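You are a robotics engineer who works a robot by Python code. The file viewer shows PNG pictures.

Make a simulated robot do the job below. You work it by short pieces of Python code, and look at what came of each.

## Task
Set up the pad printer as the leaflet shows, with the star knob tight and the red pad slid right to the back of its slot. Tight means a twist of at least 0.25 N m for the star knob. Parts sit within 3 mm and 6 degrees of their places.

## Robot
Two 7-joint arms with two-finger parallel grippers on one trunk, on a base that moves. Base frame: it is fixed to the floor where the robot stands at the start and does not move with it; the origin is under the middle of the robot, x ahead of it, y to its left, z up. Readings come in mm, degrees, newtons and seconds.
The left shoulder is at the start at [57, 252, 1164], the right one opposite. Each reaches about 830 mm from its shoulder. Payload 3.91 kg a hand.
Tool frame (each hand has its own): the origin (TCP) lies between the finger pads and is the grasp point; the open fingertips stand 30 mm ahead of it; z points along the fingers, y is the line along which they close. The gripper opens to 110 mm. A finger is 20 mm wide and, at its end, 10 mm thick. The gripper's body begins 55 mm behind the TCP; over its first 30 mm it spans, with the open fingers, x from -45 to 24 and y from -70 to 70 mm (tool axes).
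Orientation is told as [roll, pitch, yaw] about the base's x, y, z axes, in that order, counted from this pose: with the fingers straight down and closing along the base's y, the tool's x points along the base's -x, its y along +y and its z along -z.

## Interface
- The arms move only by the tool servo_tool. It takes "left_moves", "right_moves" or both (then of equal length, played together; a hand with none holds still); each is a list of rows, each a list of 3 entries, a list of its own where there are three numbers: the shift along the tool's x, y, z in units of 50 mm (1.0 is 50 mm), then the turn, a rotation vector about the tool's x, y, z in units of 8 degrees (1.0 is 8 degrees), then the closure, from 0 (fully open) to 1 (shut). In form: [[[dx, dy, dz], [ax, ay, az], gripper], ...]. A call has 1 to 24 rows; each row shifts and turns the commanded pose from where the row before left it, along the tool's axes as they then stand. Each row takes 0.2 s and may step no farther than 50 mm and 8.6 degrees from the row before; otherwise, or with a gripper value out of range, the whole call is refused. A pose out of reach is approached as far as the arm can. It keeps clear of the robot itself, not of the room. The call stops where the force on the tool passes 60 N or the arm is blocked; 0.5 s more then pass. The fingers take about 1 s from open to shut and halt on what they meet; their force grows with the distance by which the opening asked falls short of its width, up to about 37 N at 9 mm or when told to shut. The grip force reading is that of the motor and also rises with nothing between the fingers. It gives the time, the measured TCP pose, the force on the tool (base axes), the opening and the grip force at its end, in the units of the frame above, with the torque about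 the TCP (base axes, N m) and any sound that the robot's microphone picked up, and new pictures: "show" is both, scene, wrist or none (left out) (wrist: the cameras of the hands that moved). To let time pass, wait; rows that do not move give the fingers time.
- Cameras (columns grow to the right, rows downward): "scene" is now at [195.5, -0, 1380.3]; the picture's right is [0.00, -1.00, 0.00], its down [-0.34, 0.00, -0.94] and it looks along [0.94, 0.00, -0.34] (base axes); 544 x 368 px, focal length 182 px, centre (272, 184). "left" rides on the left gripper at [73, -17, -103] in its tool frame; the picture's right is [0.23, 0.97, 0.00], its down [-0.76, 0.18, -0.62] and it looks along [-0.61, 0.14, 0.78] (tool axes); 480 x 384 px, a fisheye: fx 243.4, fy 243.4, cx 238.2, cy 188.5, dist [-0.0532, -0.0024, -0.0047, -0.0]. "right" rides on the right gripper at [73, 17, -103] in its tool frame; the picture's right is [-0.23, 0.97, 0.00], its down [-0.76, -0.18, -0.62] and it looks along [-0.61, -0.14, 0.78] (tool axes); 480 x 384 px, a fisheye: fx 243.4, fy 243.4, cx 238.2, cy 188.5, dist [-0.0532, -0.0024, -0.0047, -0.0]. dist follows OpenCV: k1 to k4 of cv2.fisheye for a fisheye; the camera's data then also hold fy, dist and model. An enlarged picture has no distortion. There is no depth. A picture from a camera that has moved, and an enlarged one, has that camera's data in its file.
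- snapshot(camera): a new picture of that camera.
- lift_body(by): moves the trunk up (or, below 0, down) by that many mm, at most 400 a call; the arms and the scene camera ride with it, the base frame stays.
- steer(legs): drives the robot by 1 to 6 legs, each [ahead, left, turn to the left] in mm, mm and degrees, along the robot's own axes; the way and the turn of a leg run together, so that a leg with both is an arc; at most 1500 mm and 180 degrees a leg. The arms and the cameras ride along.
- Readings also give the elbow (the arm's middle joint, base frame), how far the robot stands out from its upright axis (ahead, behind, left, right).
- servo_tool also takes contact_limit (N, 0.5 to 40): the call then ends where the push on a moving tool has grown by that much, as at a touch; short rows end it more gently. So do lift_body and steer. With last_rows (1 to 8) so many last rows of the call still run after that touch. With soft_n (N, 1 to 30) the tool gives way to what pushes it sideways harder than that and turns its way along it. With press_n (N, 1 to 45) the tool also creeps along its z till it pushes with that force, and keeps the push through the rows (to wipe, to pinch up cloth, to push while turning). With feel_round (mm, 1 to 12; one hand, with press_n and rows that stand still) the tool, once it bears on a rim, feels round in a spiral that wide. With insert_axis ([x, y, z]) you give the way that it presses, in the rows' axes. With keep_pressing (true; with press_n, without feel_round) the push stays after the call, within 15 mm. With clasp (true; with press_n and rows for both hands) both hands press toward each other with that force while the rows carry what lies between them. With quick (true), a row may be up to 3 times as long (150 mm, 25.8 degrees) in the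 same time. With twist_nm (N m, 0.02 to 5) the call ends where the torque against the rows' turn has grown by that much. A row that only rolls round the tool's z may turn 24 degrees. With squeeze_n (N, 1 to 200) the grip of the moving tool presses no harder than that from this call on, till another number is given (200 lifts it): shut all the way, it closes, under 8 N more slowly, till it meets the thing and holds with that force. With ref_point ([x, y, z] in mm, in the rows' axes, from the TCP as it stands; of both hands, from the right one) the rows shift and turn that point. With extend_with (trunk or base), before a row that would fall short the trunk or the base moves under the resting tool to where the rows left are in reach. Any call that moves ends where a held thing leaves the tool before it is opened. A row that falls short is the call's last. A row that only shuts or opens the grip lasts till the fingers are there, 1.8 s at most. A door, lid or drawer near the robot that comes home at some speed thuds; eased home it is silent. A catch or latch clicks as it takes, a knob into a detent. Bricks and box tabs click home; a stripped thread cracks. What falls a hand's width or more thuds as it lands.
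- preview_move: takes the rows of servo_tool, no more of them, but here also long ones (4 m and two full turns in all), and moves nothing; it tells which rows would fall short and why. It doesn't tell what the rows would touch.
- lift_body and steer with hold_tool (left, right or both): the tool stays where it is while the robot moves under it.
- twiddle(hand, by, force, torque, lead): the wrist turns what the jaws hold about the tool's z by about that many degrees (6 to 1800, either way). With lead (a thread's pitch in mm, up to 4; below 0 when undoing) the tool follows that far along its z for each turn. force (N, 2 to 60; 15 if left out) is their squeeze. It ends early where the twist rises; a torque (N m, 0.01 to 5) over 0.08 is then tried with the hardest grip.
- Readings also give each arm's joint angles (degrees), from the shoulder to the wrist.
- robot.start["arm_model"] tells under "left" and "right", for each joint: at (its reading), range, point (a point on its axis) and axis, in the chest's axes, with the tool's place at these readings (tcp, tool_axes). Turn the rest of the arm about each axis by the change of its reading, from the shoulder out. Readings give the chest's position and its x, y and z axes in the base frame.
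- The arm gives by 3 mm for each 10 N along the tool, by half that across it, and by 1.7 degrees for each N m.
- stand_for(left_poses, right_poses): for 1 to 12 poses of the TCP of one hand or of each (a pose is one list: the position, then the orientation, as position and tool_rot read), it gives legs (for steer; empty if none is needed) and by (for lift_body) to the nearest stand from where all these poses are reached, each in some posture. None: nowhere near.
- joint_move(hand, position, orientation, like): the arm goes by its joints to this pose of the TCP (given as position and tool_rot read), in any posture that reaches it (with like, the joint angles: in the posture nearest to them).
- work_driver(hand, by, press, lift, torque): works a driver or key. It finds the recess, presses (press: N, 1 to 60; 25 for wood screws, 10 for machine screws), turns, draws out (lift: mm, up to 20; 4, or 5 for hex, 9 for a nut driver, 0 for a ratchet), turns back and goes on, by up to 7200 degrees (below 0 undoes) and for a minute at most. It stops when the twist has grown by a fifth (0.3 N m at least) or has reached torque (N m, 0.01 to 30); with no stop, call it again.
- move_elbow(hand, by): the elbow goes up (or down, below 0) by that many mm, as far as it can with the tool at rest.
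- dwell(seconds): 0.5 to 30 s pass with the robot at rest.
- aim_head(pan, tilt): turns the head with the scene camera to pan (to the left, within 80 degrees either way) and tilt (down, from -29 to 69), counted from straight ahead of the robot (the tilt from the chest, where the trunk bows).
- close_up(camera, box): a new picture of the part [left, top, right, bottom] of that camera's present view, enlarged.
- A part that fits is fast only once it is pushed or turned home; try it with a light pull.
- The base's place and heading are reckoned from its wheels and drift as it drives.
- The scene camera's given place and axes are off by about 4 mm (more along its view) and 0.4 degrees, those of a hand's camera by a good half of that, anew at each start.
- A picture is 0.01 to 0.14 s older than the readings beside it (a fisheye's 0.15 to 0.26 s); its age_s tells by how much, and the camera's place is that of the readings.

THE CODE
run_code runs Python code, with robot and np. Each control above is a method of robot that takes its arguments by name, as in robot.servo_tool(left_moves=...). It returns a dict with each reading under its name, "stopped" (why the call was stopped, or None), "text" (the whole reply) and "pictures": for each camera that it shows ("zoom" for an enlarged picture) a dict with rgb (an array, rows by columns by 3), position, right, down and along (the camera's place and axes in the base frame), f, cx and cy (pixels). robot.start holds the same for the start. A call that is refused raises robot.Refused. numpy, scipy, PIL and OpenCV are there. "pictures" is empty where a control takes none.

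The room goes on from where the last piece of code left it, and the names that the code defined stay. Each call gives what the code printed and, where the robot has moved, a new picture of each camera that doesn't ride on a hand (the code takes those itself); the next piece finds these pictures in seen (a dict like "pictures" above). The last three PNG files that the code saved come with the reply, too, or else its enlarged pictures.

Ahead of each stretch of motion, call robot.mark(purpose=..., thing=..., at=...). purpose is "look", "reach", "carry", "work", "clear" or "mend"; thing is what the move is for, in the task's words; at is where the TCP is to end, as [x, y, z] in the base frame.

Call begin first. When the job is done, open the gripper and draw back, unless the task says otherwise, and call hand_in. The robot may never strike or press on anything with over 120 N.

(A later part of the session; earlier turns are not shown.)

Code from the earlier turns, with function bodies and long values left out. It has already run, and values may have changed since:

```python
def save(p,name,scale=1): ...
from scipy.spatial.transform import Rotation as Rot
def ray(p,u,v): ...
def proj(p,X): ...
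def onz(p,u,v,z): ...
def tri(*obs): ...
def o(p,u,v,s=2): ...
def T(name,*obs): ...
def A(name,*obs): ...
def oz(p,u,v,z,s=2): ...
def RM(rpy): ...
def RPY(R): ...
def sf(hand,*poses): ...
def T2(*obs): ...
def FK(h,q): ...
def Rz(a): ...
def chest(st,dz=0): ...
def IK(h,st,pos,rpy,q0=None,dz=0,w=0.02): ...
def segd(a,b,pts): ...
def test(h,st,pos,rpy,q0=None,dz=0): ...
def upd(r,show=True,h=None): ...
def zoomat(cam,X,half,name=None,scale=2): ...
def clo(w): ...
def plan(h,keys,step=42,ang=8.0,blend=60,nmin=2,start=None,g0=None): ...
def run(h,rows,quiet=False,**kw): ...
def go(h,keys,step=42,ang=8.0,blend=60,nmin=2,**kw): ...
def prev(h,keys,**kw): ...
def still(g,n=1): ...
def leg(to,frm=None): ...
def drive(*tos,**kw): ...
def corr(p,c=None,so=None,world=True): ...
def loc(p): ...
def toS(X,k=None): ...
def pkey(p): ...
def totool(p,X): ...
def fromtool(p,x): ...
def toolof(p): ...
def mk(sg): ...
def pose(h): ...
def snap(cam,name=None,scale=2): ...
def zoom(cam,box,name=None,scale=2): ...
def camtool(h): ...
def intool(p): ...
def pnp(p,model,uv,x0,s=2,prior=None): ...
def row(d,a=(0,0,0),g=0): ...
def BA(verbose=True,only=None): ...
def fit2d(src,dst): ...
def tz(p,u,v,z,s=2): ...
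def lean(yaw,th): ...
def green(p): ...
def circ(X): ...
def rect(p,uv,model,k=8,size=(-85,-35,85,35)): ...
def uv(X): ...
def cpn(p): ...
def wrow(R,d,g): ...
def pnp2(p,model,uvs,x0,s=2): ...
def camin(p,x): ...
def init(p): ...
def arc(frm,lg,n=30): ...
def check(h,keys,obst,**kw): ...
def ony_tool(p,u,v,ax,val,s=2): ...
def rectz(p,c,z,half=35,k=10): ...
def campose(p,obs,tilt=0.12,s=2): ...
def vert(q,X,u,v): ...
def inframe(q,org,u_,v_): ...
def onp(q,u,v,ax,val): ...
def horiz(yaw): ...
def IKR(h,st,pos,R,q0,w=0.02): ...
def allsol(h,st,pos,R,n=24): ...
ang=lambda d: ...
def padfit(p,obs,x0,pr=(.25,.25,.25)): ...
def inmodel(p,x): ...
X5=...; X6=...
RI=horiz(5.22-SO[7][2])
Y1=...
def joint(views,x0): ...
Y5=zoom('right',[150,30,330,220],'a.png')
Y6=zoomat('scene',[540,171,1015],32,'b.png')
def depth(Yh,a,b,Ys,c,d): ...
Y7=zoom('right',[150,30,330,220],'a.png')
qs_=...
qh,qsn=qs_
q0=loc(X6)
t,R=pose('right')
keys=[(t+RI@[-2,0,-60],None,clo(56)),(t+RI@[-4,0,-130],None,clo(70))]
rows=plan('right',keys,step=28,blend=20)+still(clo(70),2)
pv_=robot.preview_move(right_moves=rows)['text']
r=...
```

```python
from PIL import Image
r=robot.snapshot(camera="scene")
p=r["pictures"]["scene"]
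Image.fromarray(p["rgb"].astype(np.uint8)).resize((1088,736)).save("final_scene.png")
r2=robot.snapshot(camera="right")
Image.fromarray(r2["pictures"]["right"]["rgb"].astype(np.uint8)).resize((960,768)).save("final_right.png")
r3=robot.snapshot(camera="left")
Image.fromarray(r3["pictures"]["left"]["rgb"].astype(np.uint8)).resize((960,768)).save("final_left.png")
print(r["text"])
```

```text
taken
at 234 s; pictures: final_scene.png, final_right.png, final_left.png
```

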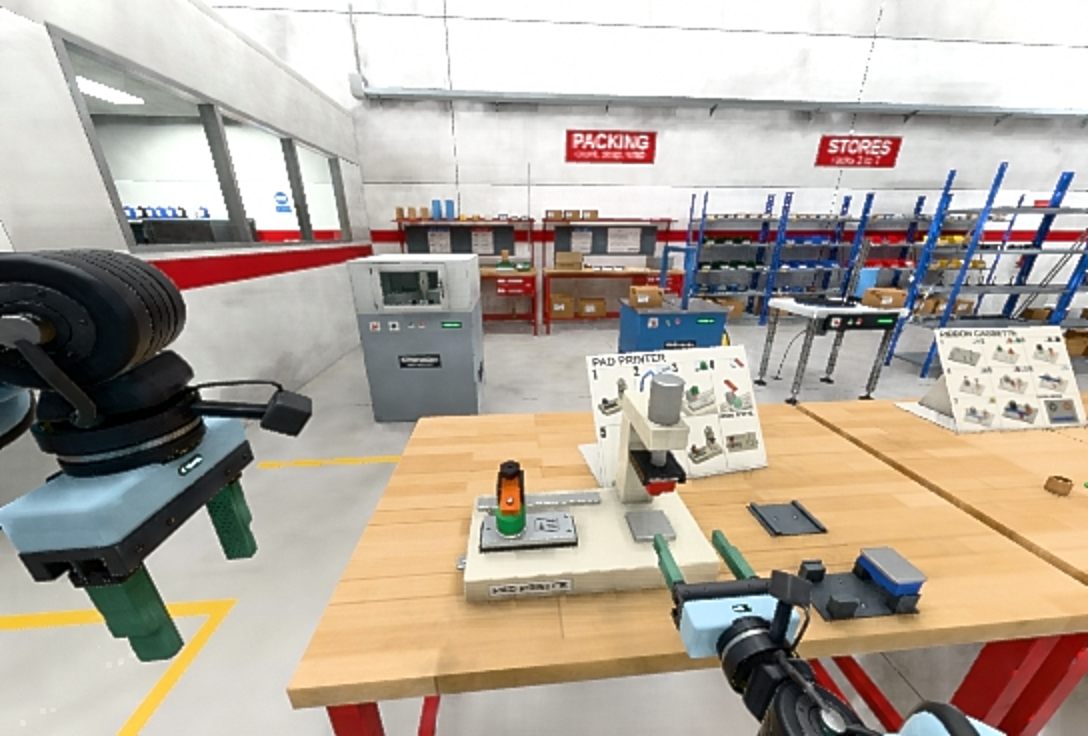

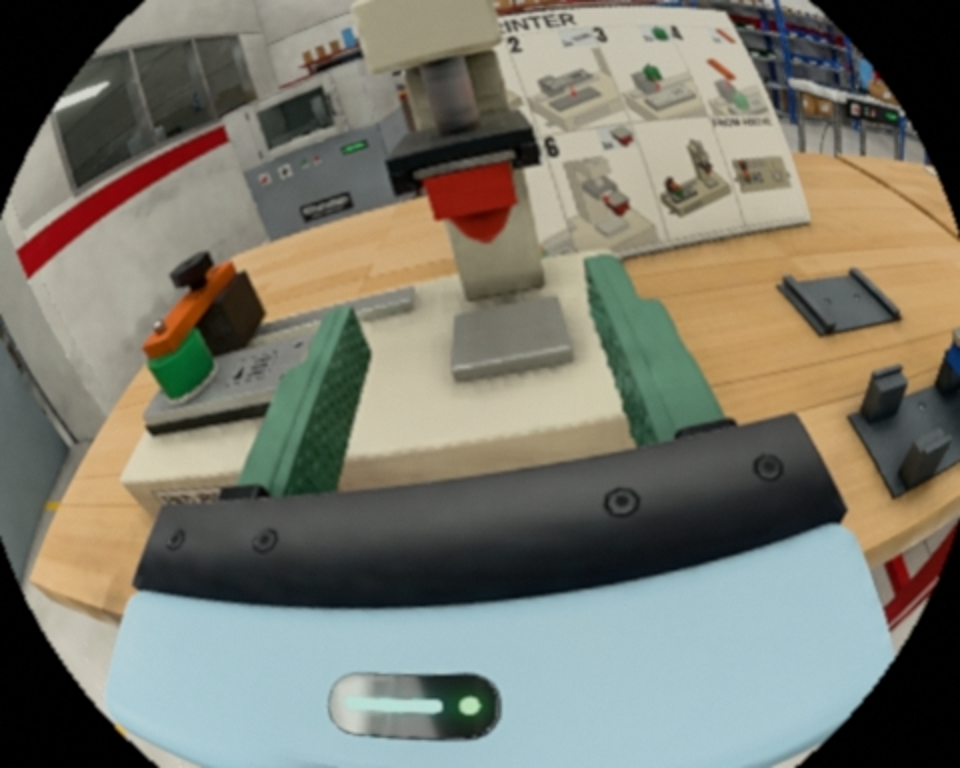

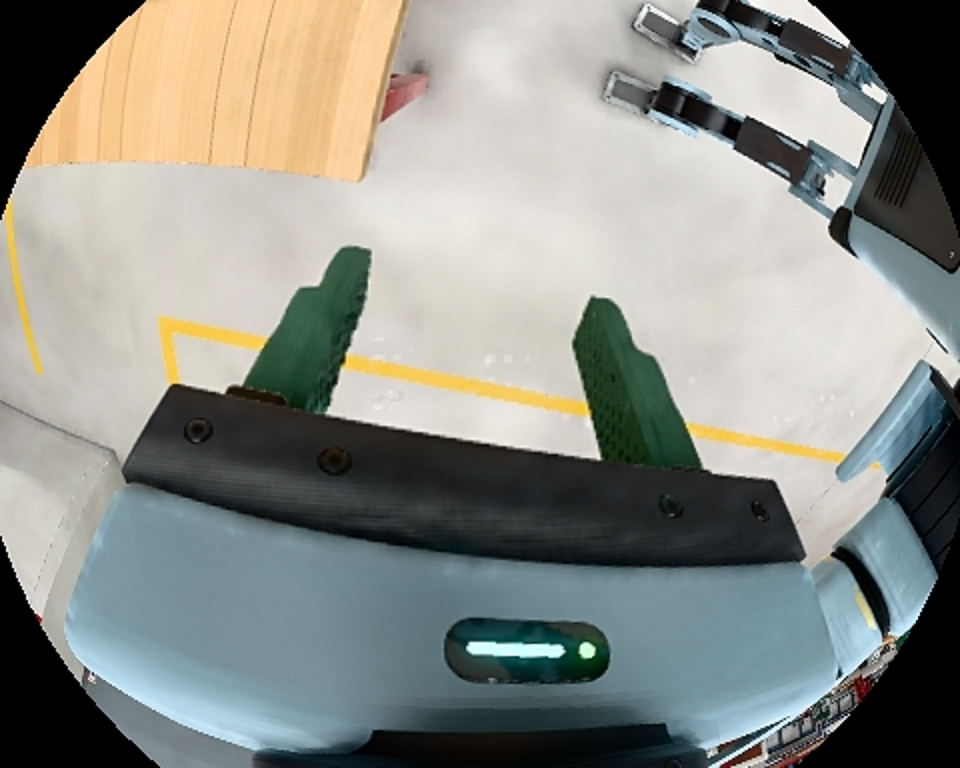

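Request:
hand_in()

```text
Handed in.
```

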